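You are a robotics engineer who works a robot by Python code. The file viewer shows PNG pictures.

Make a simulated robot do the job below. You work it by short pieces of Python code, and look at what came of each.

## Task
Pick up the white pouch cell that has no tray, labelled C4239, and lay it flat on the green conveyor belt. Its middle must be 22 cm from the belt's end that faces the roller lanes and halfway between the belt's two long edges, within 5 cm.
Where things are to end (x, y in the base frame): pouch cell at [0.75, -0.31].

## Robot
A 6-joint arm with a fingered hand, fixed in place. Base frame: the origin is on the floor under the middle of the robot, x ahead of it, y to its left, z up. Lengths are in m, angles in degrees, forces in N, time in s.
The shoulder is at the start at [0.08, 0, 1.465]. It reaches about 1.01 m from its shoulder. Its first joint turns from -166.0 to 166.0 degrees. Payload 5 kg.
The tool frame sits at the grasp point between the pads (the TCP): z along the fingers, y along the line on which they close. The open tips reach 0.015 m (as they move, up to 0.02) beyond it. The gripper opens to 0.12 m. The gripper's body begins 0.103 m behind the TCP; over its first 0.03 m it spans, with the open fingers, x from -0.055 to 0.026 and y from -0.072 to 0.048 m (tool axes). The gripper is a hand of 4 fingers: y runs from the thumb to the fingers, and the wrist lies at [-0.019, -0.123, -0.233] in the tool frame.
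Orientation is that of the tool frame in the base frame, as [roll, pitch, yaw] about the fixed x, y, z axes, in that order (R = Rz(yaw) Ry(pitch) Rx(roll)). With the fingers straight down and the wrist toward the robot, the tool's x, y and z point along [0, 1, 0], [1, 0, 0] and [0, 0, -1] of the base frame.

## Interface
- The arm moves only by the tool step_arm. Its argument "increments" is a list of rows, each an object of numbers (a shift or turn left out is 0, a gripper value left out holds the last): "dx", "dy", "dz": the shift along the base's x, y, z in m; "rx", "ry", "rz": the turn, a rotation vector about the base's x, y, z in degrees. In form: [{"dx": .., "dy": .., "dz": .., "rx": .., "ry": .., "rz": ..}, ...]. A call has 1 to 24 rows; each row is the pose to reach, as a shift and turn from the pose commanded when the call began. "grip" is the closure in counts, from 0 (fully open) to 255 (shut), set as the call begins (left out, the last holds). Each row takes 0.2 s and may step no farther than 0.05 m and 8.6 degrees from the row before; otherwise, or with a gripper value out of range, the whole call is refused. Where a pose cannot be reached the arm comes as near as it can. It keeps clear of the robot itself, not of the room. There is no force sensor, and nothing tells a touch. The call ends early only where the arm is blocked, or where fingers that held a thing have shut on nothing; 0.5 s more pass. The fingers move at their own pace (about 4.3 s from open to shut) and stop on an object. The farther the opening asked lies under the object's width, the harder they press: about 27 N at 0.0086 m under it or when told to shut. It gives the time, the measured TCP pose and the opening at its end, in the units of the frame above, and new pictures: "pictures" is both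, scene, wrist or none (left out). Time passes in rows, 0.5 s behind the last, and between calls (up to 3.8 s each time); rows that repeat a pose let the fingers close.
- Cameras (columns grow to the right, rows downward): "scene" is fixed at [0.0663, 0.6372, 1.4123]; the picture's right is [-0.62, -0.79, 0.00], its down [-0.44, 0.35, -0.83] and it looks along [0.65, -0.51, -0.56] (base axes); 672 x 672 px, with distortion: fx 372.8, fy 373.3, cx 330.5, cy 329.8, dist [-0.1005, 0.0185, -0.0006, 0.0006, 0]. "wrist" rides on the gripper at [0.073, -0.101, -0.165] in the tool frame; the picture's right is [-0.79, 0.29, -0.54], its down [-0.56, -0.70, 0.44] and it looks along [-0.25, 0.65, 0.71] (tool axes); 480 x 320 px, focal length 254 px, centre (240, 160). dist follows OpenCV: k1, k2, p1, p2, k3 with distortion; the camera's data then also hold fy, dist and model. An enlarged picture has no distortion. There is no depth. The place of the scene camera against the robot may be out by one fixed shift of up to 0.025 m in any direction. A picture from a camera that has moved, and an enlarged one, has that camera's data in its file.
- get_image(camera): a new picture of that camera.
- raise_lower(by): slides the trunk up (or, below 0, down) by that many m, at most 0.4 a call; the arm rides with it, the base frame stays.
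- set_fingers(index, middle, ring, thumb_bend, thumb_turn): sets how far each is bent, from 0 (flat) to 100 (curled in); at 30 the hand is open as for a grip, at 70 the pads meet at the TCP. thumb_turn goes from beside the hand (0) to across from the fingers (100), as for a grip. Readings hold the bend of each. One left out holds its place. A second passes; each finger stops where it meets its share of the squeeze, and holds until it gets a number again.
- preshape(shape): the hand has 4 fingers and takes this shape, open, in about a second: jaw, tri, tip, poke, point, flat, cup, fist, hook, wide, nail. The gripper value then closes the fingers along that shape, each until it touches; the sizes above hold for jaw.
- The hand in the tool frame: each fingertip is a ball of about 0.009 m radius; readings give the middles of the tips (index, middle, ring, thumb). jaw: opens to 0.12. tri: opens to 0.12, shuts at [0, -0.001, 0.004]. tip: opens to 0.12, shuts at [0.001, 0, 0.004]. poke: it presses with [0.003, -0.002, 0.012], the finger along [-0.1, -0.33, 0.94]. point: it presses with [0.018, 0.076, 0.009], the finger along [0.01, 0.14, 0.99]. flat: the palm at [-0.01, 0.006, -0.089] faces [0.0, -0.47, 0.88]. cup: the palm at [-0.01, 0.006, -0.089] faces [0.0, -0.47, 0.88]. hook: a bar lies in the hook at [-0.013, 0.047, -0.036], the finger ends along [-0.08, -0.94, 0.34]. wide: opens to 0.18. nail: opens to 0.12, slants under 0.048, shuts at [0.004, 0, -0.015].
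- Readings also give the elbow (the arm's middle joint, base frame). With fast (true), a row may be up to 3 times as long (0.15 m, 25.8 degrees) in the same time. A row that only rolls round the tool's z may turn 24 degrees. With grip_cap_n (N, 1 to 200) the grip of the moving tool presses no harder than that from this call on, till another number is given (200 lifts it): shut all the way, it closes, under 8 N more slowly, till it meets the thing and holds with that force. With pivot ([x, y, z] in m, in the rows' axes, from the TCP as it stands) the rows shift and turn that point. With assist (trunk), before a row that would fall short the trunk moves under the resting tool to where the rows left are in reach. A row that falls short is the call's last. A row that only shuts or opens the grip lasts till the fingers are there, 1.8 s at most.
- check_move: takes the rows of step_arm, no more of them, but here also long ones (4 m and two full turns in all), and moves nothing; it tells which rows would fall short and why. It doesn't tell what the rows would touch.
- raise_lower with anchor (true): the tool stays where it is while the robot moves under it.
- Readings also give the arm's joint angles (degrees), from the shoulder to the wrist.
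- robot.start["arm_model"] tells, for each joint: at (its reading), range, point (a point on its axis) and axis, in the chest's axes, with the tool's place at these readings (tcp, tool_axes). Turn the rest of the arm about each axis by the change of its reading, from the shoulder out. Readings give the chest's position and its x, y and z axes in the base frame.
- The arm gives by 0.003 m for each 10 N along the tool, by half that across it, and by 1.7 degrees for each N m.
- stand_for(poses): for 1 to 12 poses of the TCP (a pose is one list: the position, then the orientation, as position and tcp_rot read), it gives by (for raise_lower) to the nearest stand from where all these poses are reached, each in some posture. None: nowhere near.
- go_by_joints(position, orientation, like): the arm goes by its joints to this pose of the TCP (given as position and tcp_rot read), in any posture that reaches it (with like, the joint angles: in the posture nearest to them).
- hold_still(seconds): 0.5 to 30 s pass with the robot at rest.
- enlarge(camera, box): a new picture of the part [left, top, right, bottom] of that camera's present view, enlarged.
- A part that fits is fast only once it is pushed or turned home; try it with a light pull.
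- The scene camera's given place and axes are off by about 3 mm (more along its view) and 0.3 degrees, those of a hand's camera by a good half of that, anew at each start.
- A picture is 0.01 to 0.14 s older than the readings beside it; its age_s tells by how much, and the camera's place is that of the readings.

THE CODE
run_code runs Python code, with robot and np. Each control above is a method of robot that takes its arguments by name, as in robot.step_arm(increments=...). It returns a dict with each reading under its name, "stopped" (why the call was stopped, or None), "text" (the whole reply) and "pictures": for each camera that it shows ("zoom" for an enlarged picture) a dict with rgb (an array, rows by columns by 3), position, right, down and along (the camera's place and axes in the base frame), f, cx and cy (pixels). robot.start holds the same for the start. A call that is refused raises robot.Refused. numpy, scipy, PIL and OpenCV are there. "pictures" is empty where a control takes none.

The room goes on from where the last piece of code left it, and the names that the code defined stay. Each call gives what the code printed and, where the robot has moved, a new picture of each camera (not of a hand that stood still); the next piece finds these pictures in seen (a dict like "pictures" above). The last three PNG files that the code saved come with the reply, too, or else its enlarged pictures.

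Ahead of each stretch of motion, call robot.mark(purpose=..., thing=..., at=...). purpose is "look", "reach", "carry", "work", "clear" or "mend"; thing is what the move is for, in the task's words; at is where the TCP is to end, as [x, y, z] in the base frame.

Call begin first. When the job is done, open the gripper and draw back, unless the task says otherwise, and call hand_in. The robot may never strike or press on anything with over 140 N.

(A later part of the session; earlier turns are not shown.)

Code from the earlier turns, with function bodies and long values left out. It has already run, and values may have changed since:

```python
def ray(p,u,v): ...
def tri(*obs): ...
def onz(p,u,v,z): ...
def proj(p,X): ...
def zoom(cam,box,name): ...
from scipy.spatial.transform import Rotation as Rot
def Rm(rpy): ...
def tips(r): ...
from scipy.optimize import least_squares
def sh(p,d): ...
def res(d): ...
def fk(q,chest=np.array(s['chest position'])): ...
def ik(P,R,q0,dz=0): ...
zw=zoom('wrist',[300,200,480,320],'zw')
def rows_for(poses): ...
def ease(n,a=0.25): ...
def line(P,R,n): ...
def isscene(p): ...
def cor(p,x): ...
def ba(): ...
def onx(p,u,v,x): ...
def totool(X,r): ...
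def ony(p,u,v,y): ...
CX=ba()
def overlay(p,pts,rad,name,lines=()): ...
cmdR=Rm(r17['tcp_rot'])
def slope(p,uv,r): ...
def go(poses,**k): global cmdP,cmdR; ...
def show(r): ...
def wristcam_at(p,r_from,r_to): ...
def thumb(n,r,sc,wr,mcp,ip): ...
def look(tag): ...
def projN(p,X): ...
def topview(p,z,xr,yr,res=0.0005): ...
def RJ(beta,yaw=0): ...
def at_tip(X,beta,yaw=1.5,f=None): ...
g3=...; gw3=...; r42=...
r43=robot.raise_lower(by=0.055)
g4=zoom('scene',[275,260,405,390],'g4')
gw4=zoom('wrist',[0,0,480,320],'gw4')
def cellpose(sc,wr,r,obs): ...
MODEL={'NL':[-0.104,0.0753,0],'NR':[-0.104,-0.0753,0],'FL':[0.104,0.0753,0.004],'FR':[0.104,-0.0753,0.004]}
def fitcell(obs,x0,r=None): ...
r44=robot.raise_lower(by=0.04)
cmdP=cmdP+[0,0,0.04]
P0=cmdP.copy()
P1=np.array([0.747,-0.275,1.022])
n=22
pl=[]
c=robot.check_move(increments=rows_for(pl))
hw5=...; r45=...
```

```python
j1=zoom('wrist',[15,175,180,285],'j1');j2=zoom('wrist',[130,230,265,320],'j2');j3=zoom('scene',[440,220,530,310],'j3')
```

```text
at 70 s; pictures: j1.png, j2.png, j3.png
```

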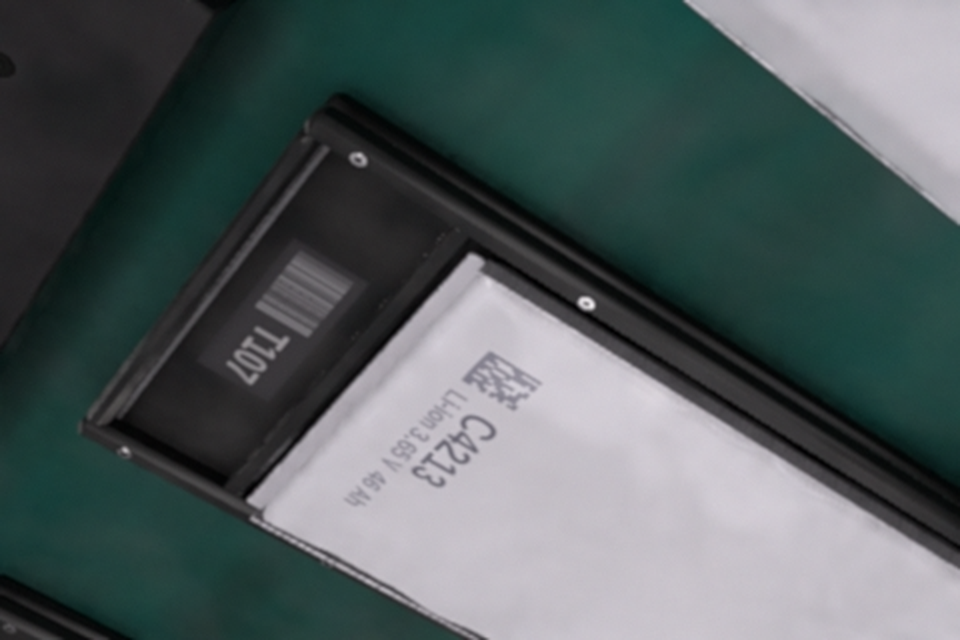

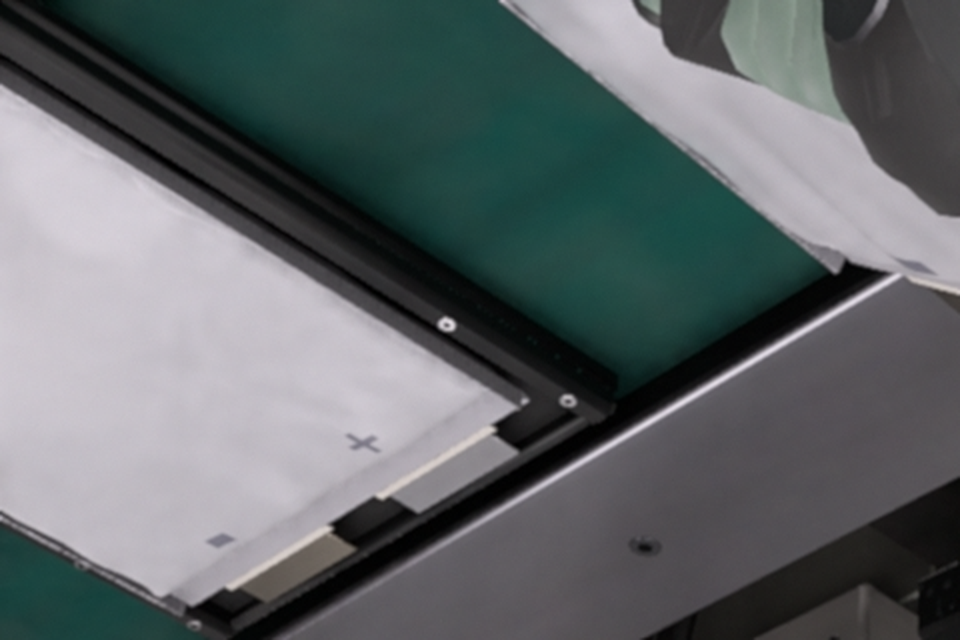

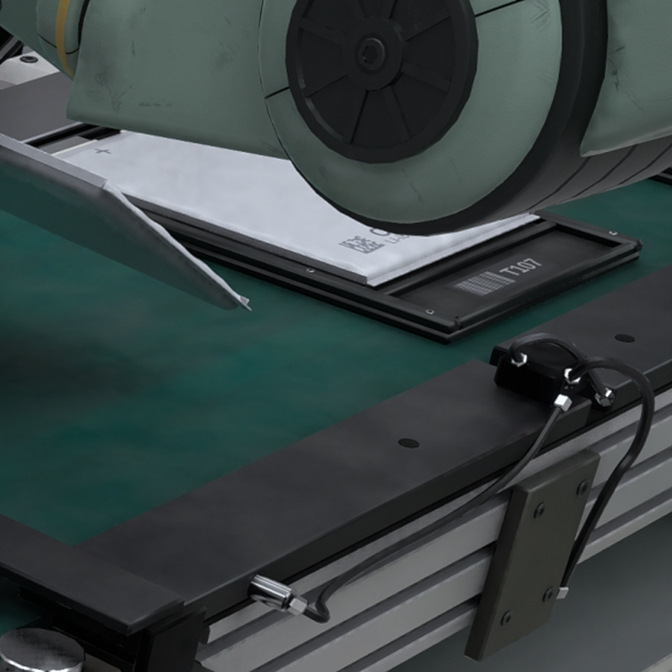

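```python
def T(*o): return tri(*[(cor(p,CX),u,v) for p,u,v in o])
print('screw',*T((j3,430,312),(j1,358,159),(zw,449,513)))
print('screw2',*T((j3,311,270),(j1,586,303),(zw,437,357)))
print('screw3',*T((j3,613,233),(j1,124,452)))
print('foot',*T((j3,447,345),(j1,338,90),(zw,421,547)))
print('hole',*T((j3,409,443),(hw5,127,189),(zw,203,569)))
print('plus',*T((j3,103,151),(j2,362,442)))
for z in(0.885,0.89):
    print('far foot',onz(cor(j2,CX),618,375,z),'near edge',onz(cor(hw5,CX),215,185,z),'far edge',onz(cor(j2,CX),730,325,z),'end',onz(cor(hw5,CX),815,105,z-0.028))
print('rails',onz(cor(hw5,CX),205,185,.907),onz(cor(j2,CX),730,378,.907))
cC,cR=fitcell([('NL',j3,(104,187)),('NL',hw5,(297,207)),('NR',j3,(252,310)),('NR',hw5,(233,316)),('FL',hw5,(701,592)),('FR',j2,(836,274))],[.75,-.31,1.0,.6,0,0],r45)
```

```text
screw [ 0.6364 -0.5147  0.9131] [0.001, 0.0005, 0.0014]
screw2 [ 0.7016 -0.515   0.9135] [0.001, 0.0004, 0.0013]
screw3 [ 0.6337 -0.6792  0.9128] [0.0003, 0.0003]
foot [ 0.622  -0.5106  0.9025] [0.0013, 0.0005, 0.0016]
hole [ 0.5596 -0.3689  0.9172] [0.0009, 0.0004, 0.0012]
plus [ 0.8647 -0.5682  0.9156] [0.0004, 0.0004]
far foot [ 0.9155 -0.5363  0.885 ] near edge [ 0.5858 -0.3523  0.885 ] far edge [ 0.9209 -0.4974  0.885 ] end [ 0.8084 -0.0848  0.857 ]
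far foot [ 0.9112 -0.5299  0.89  ] near edge [ 0.5872 -0.3491  0.89  ] far edge [ 0.9164 -0.4916  0.89  ] end [ 0.8062 -0.086   0.862 ]
rails [ 0.5875 -0.3421  0.907 ] [ 0.9152 -0.4874  0.907 ]
centre [ 0.7503 -0.3101  0.998 ] rpy [34.  -2.8 -3. ] res mm [ 1.6 -0.4  0.8 -0.5 -1.  -1.6  0.9 -0.3 -0.7 -0.2 -0.6 -0.3]
{'NL': [0.648, -0.242, 1.035], 'NR': [0.645, -0.367, 0.951], 'FL': [0.855, -0.255, 1.049], 'FR': [0.853, -0.38, 0.964]}
tips in cell [[-0.0125  0.0373 -0.0132]
 [ 0.0083  0.0386 -0.0134]
 [ 0.0288  0.047  -0.018 ]
 [-0.0034  0.0461  0.0102]]
at 70 s; pictures: none, as the robot has not moved
```

```python
ZB=0.902
fc=np.array([-0.003,0.016,0.004])
f0=cmdP+cmdR@fc;print(f0)
ey=-0.391;rad=0.113
def fing(tilt):
    t=np.radians(tilt);return np.array([0.7475,ey+rad*np.cos(t)+0.0085*np.sin(t),ZB+rad*np.sin(t)-0.0085*np.cos(t)])
f1_=fing(34);print(f1_,fing(13))
pl=[]
for u in(0.04,0.16,0.34,0.54,0.72,0.87,0.97):
    pl.append(at_tip(f0+(f1_-f0)*np.array([u,1-(1-u)**1.8,u]),20,5.5+2.5*min(1,u*1.3),fc))
for u in(0.07,0.18,0.3,0.42,0.54,0.66,0.78,0.88,0.96,1.0):
    pl.append(at_tip(fing(34-21*u),20+26*u,8,fc))
robot.mark(purpose='carry',thing='white pouch cell C4239',at=[float(v) for v in pl[-1][0]])
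c=robot.check_move(increments=rows_for(pl));print(c['text'])
q=r45['joint angles']
for p,R in pl[::4]:
    q,e,pts=ik(p,R,q,-0.033);print(p,q.round(0),round(e,4))
if 'every row is in reach' in c['text']:
    r46=go(pl);print(r46['joint angles'])
    i5=zoom('scene',[365,215,485,335],'i5');iw5=zoom('wrist',[0,0,480,320],'iw5')
```

```text
[ 0.7498 -0.273   1.0056]
[ 0.7475 -0.2926  0.9581] [ 0.7475 -0.279   0.9191]
every row is in reach
fingertips at the last pose, as now bent (base frame): [[0.736, -0.279, 0.92], [0.758, -0.278, 0.921], [0.778, -0.271, 0.925], [0.746, -0.296, 0.939]]
[ 0.7469 -0.2764  1.0201] [   8.   49.    0.   50.  -32.  -91. -107.] 0.0
[ 0.7454 -0.2927  0.9878] [  10.   48.    0.   48.  -31.  -85. -108.] 0.0
[ 0.745  -0.2925  0.9677] [  11.   49.    0.   45.  -27.  -84. -109.] 0.0
[ 0.7454 -0.2888  0.9481] [  15.   54.    0.   37.  -15.  -85. -112.] 0.0
[ 0.7457 -0.288   0.9331] [  17.   61.    0.   22.   -6.  -80. -115.] 0.0
t 73.4 [0.7453, -0.2858, 0.9416] [-134.3, 0.1, -172.0] w 0.0176 [63.0, 64.0, 63.0, 78.0, 100.0] chest [-0.0012, 0.0007, 1.4293] stopped None
[[0.0081, 0.0198, 0.0044], [-0.0127, 0.0166, 0.0057], [-0.036, 0.0199, 0.0001], [-0.0015, -0.006, -0.0001]]
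[[ 0.7358 -0.2763  0.9243]
 [ 0.7569 -0.2766  0.9258]
 [ 0.7791 -0.2671  0.9274]
 [ 0.7474 -0.2897  0.946 ]]
[16.8, 58.2, 0.0, 28.7, -7.9, -83.2, -114.2]
at 73 s; pictures: scene, wrist, i5.png, iw5.png
```

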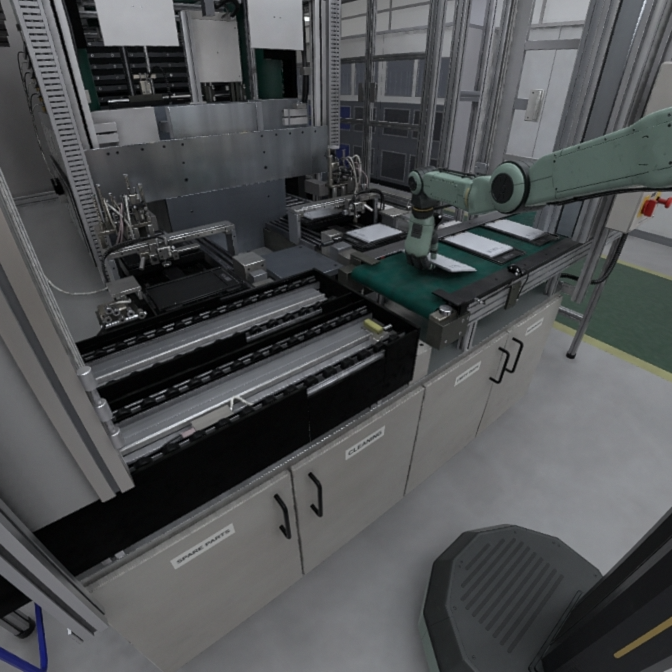

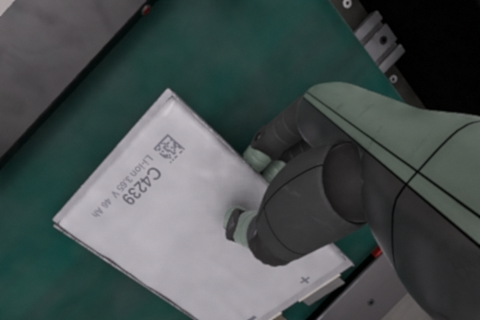

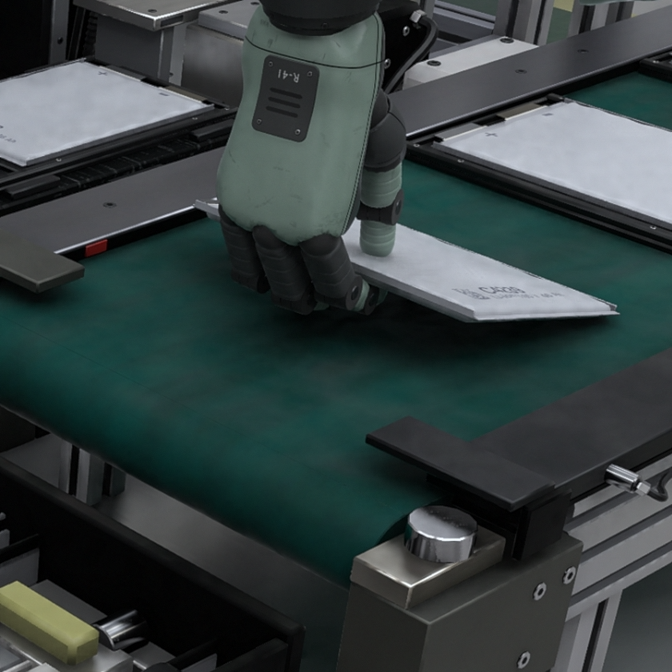

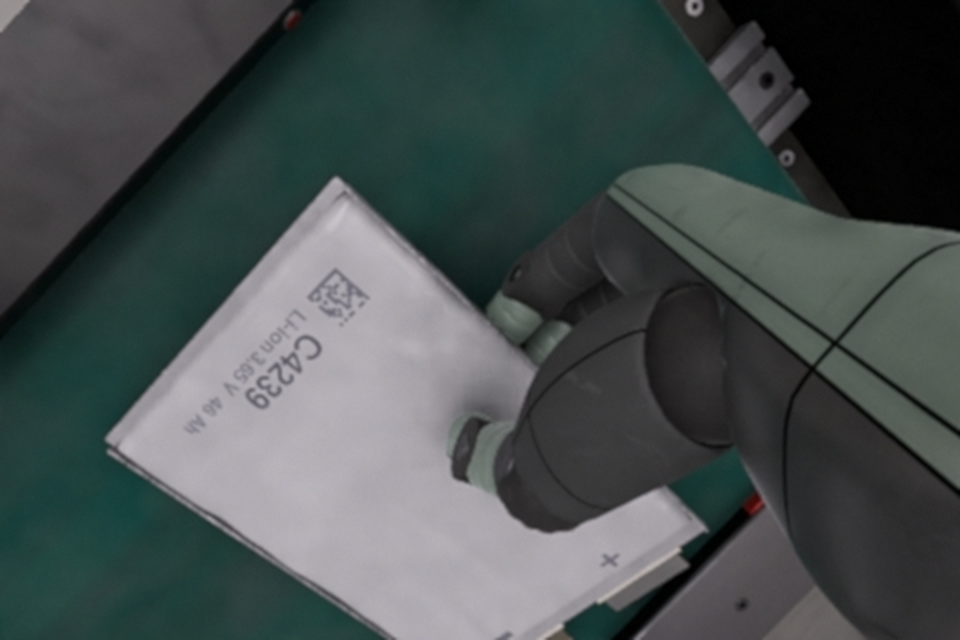

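```python
cC,cR=fitcell([('NL',i5,(477,321)),('NL',iw5,(336,177)),('NR',i5,(621,314)),('NR',iw5,(105,438)),('FL',iw5,(708,530)),('FL',i5,(195,201))],[.75,-.31,.93,.2,0,0],r46)
robot.mark(purpose='clear',thing='white pouch cell C4239',at=[0.74,-0.20,0.99])
r47=robot.set_fingers(thumb_bend=42);show(r47)
i6=zoom('scene',[365,215,485,335],'i6');iw6=zoom('wrist',[0,0,480,320],'iw6')
```

```text
centre [ 0.7504 -0.3254  0.9256] rpy [14.  -0.5  0. ] res mm [ 0.4 -0.3  1.  -0.4 -1.1 -1.5  1.5  0.2 -2.2 -1.8  2.2 -1.7]
{'NL': [0.646, -0.252, 0.943], 'NR': [0.647, -0.399, 0.907], 'FL': [0.854, -0.253, 0.948], 'FR': [0.855, -0.399, 0.912]}
tips in cell [[-0.0146  0.0474 -0.0129]
 [ 0.0065  0.0474 -0.0117]
 [ 0.0287  0.057  -0.0126]
 [-0.0029  0.0396  0.0112]]
t 74.4 [0.7451, -0.2879, 0.9343] [-135.9, 0.1, -172.0] w 0.0619 [62.0, 64.0, 63.0, 45.0, 100.0] chest [0.0004, -0.0009, 1.4306] stopped None
[[0.0087, 0.0226, 0.005], [-0.0127, 0.0166, 0.0057], [-0.036, 0.0199, 0.0001], [-0.0097, -0.0537, 0.0023]]
[[ 0.7347 -0.2765  0.915 ]
 [ 0.7566 -0.2783  0.9187]
 [ 0.7788 -0.2688  0.9204]
 [ 0.7602 -0.3263  0.97  ]]
at 74 s; pictures: scene, wrist, i6.png, iw6.png
```

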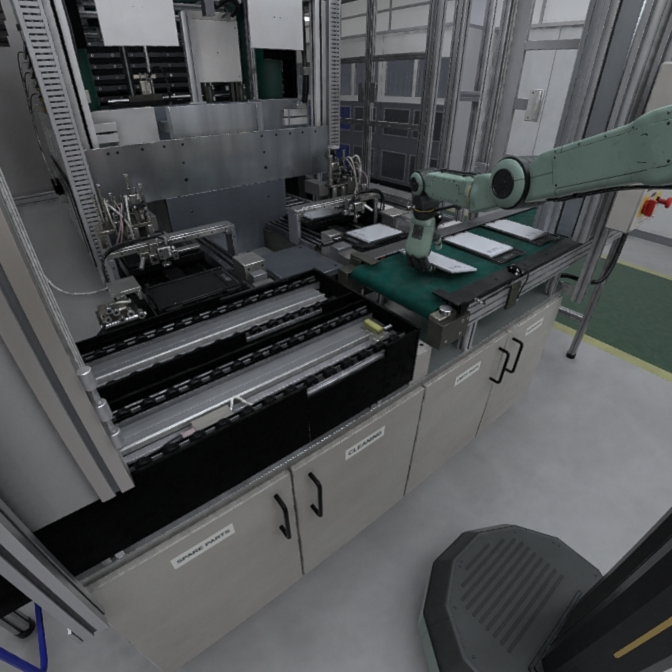

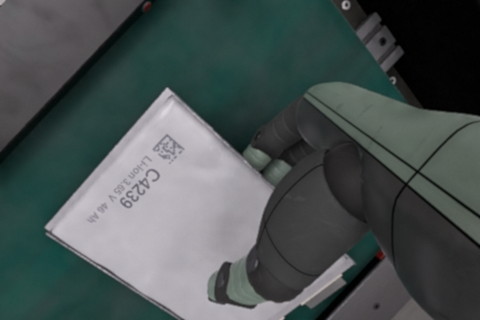

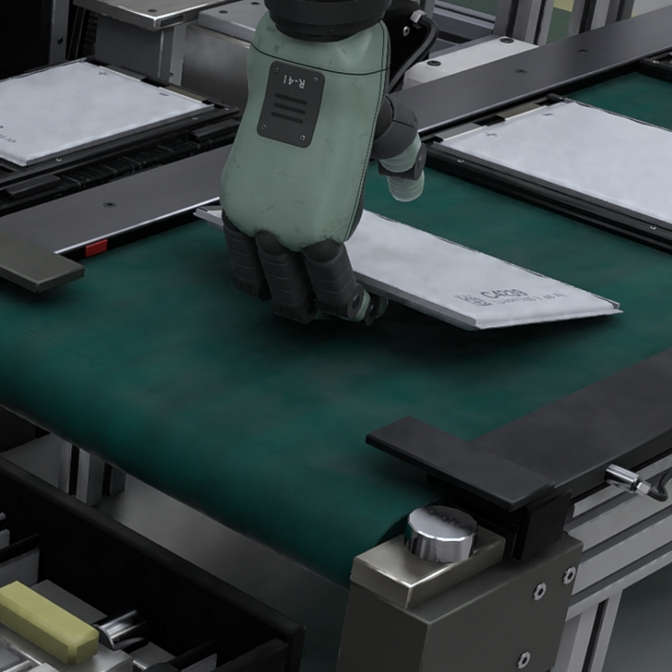

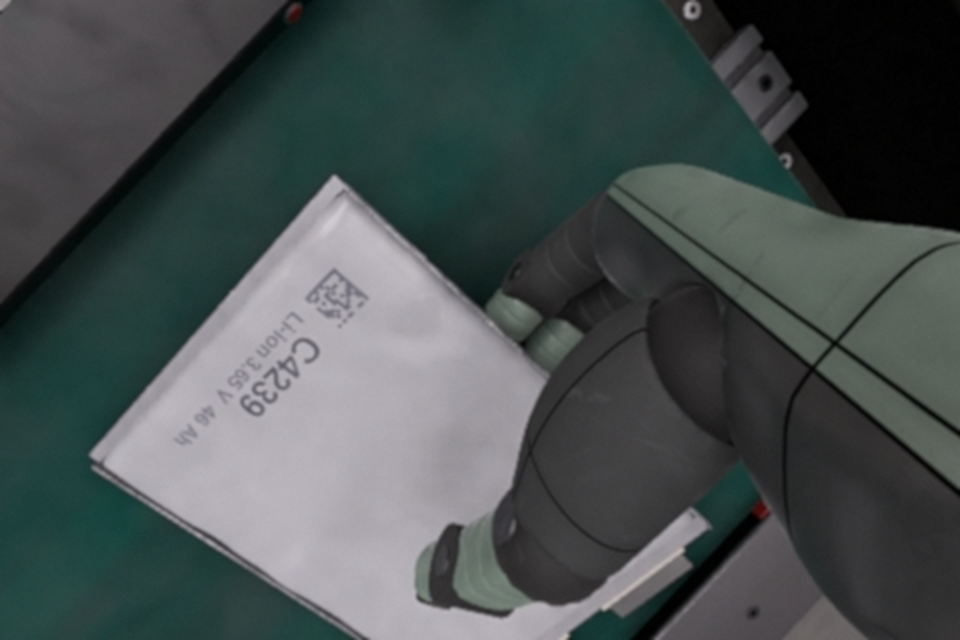

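```python
fc2=np.array([-0.003,0.0195,0.0053]);f0=cmdP+cmdR@fc2;print(f0)
pl=[at_tip(f0+np.array([0,0.042*u,-0.0015*min(1,2*u)]),46+9*min(1,1.4*u),8,fc2) for u in ease(10,0.15)]
c=robot.check_move(increments=rows_for(pl));print(c['text'])
if 'every row is in reach' in c['text']:
    r48=go(pl)
    i7=zoom('scene',[365,215,485,335],'i7');iw7=zoom('wrist',[0,0,480,320],'iw7')
```

```text
[ 0.7473 -0.2774  0.9158]
would fall short: row 7 (row 7: the arm is stretched; short by 0.004 m and 1.0 degrees; another posture of the arm reaches the last pose; with assist the robot looks for a place from which the rows are in reach)
fingertips at the last pose, as now bent (base frame): [[0.735, -0.235, 0.914], [0.757, -0.236, 0.916], [0.779, -0.227, 0.919], [0.761, -0.292, 0.959]]
at 74 s; pictures: scene, wrist
```

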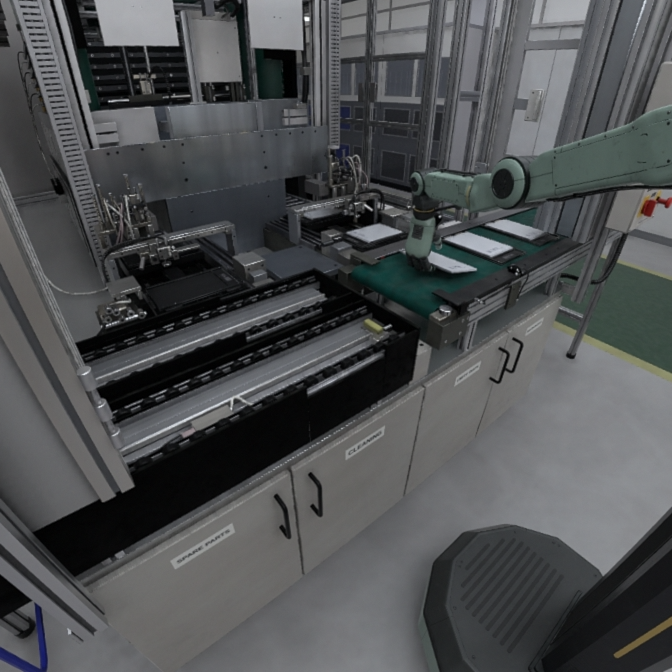

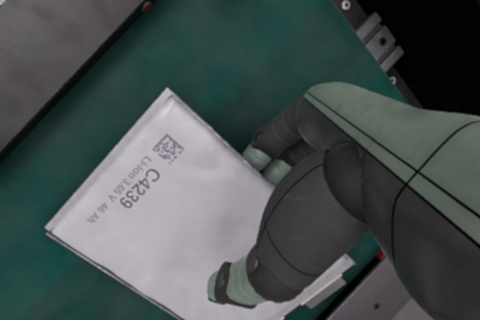

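```python
ok=False
for db,dyaw in[(8,2),(5,3),(2,3),(0,3)]:
    pl=[at_tip(f0+np.array([-0.005*u,0.042*u,-0.0012*min(1,2*u)]),46+db*u,8+dyaw*u,fc2) for u in ease(10,0.15)]
    c=robot.check_move(increments=rows_for(pl));print(db,c['text'])
    if 'every row is in reach' in c['text']: ok=True;break
if ok:
    r48=go(pl);print(r48['joint angles'])
    i7=zoom('scene',[365,215,485,335],'i7');iw7=zoom('wrist',[0,0,480,320],'iw7')
```

```text
8 every row is in reach
fingertips at the last pose, as now bent (base frame): [[0.73, -0.235, 0.914], [0.752, -0.236, 0.916], [0.774, -0.226, 0.919], [0.758, -0.29, 0.96]]
t 77.5 [0.7404, -0.2465, 0.9302] [-143.9, 0.0, -170.1] w 0.0582 [63.0, 64.0, 63.0, 47.0, 100.0] chest [0.0, 0.0001, 1.4293] stopped None
[[0.0089, 0.0204, 0.0049], [-0.0127, 0.0166, 0.0057], [-0.036, 0.0199, 0.0001], [-0.0077, -0.0505, 0.0032]]
[[ 0.7293 -0.2346  0.9142]
 [ 0.7512 -0.2344  0.9158]
 [ 0.7731 -0.2245  0.9184]
 [ 0.7553 -0.2872  0.9574]]
[17.1, 58.6, 0.0, 27.7, 0.8, -86.8, -117.1]
at 78 s; pictures: scene, wrist, i7.png, iw7.png
```

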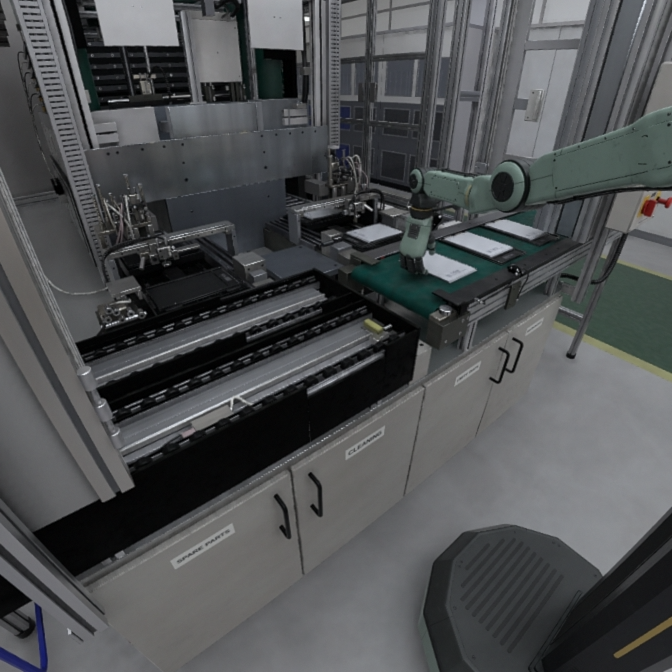

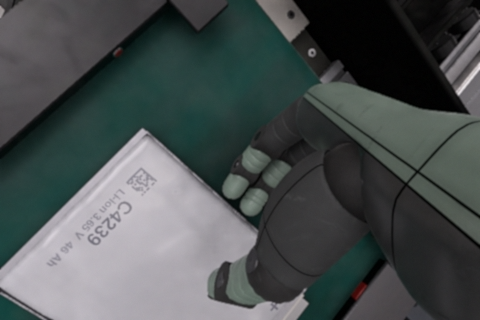

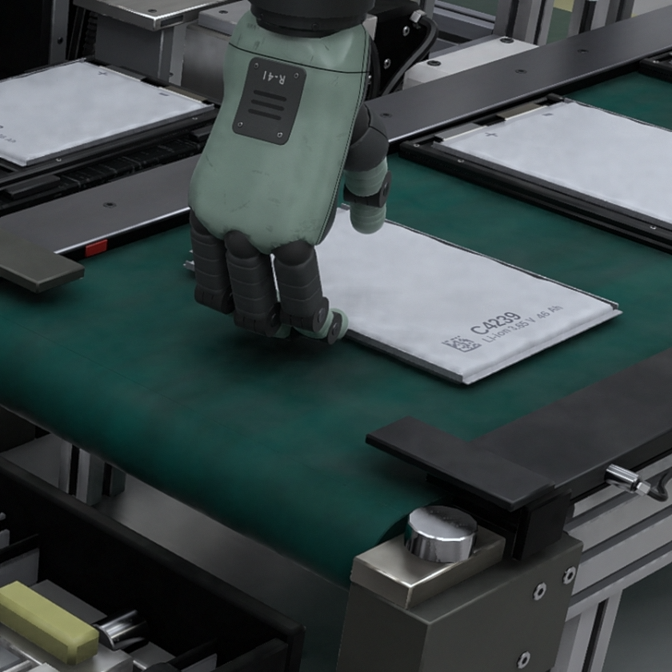

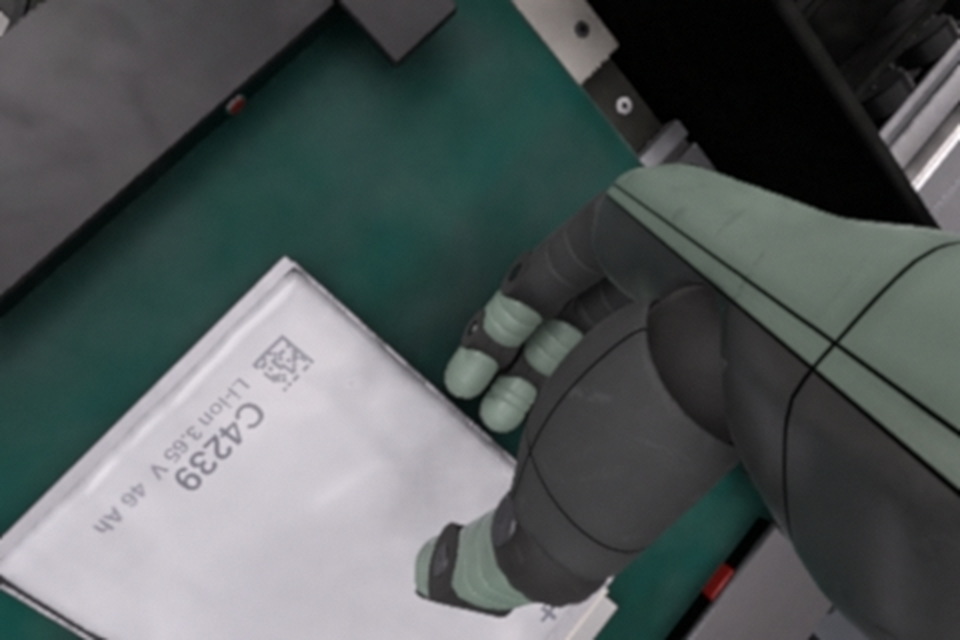

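```python
P0=cmdP.copy();P1=np.array([0.62,-0.15,1.06]);us=ease(10,0.2)
pl=[(P0+(P1-P0)*np.array([u**1.3,u,1-(1-u)**2]),RJ(54+26*u,10-35*u)) for u in us]
robot.mark(purpose='clear',thing='white pouch cell C4239',at=[float(v) for v in P1])
c=robot.check_move(increments=rows_for(pl));print(c['text'])
if 'every row is in reach' in c['text']:
    r49=go(pl,grip=0)
    i8=zoom('scene',[365,215,485,335],'i8');iw8=zoom('wrist',[0,0,480,320],'iw8')
cC,cR=fitcell([('NL',i7,(468,386)),('NL',iw7,(285,256)),('NR',i7,(624,312)),('FL',i7,(184,265))],[.75,-.32,.91,0,0,0])
```

```text
would fall short: row 6, 7, 8, 9, 10 (row 6: joint 5 at its end (1 is at the shoulder); short by 0.02 m and 4.0 degrees; the last pose is in reach with the trunk moved by 0.1 m; with assist the robot looks for a place from which the rows are in reach)
fingertips at the last pose, as now bent (base frame): [[0.62, -0.129, 1.053], [0.638, -0.141, 1.052], [0.661, -0.147, 1.057], [0.606, -0.199, 1.067]]
centre [ 0.7485 -0.3227  0.9051] rpy [-0.4  0.4  1.2] res mm [-0.4 -0.  -0.3 -0.4 -1.5 -0.4  1.7  0.2]
{'NL': [0.643, -0.25, 0.905], 'NR': [0.646, -0.4, 0.906], 'FL': [0.851, -0.245, 0.908], 'FR': [0.854, -0.396, 0.909]}
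at 78 s; pictures: scene, wrist
```

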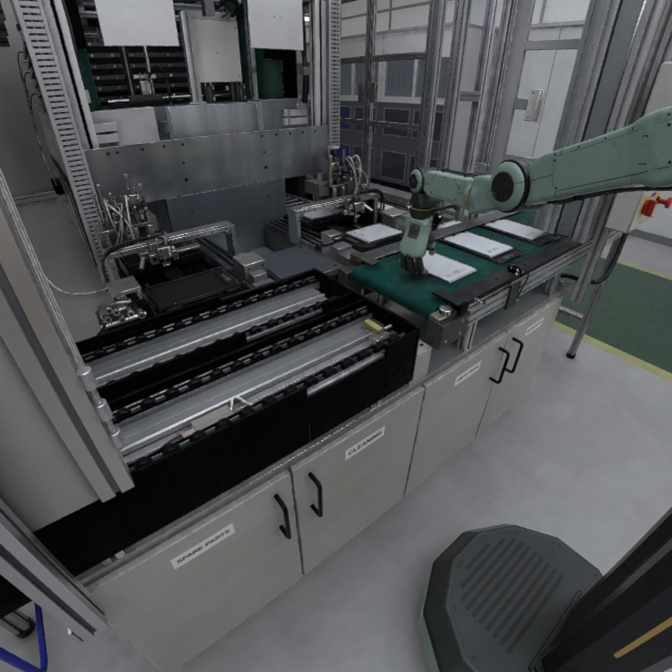

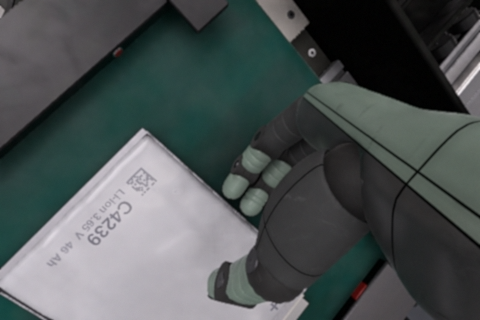

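```python
ok=False
for P1,b1_,y1_ in[([0.66,-0.18,1.06],85,-50),([0.68,-0.2,1.05],85,-55),([0.70,-0.22,1.04],70,-30)]:
    P1=np.array(P1);us=ease(12,0.15)
    pl=[(P0+(P1-P0)*np.array([u**1.1,u,1-(1-u)**2.2]),RJ(54+(b1_-54)*u,10+(y1_-10)*u)) for u in us]
    c=robot.check_move(increments=rows_for(pl));print(c['text'])
    if 'every row is in reach' in c['text']: ok=True;break
if ok:
    robot.mark(purpose='clear',thing='white pouch cell C4239',at=[float(v) for v in P1])
    r49=go(pl,grip=0)
    i8=zoom('scene',[365,215,485,335],'i8');iw8=zoom('wrist',[0,0,480,320],'iw8')
```

```text
every row is in reach
fingertips at the last pose, as now bent (base frame): [[0.669, -0.16, 1.055], [0.681, -0.179, 1.053], [0.698, -0.194, 1.059], [0.626, -0.219, 1.062]]
t 80.3 [0.6599, -0.1808, 1.0616] [-175.1, 0.3, 130.0] w 0.1199 [30.0, 30.0, 30.0, 30.0, 97.0] chest [0.0001, 0.0001, 1.4293] stopped None
[[0.0082, 0.0679, 0.0043], [-0.0136, 0.0691, 0.0054], [-0.0362, 0.069, 0.0007], [-0.0002, -0.0688, 0.0015]]
[[ 0.7062 -0.1313  1.0515]
 [ 0.7211 -0.1473  1.0504]
 [ 0.7358 -0.1644  1.0552]
 [ 0.6074 -0.2251  1.066 ]]
at 80 s; pictures: scene, wrist, i8.png, iw8.png
```

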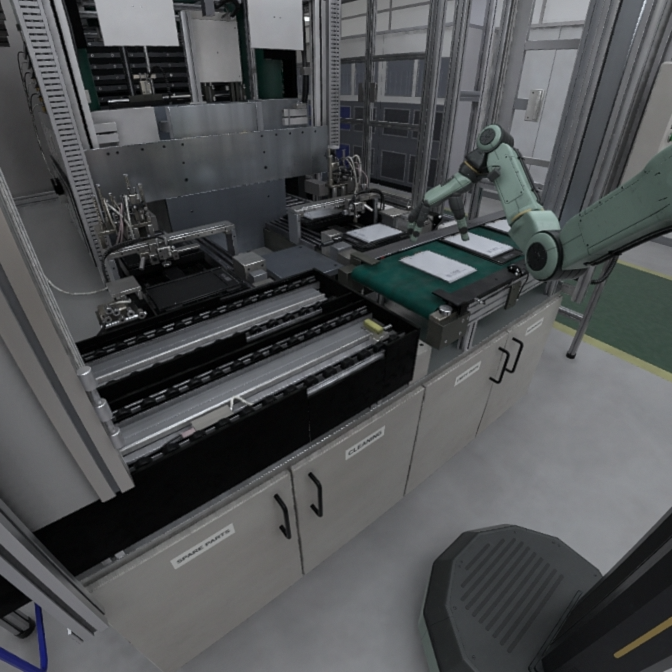

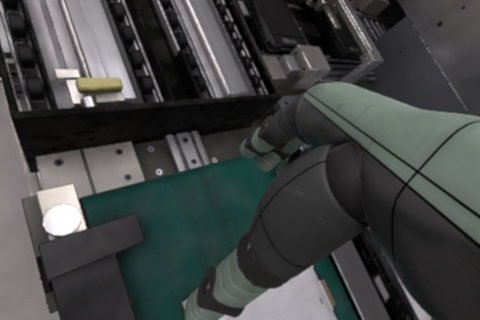

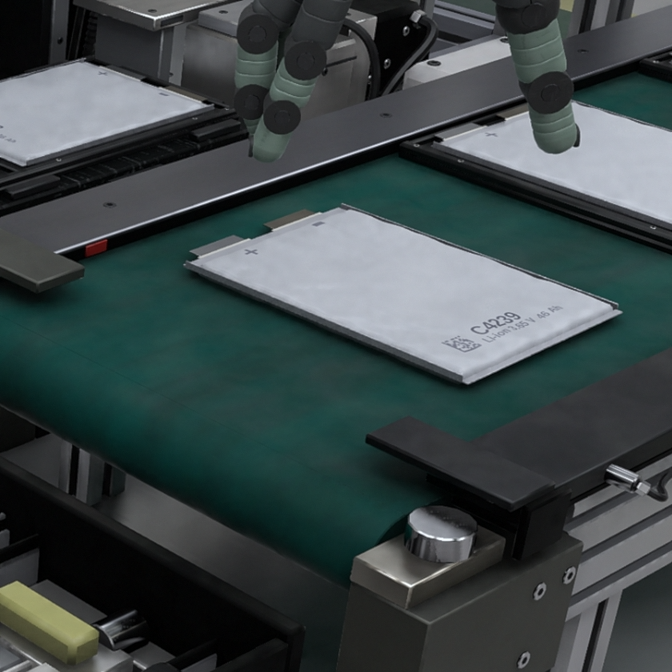

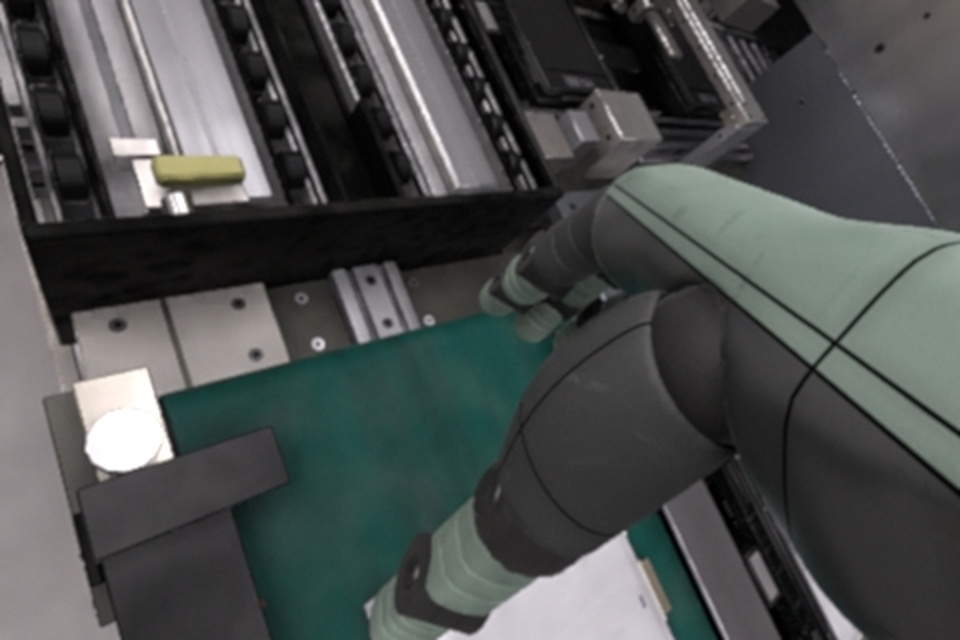

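Request:
hand_in()

```text
Handed in.
```

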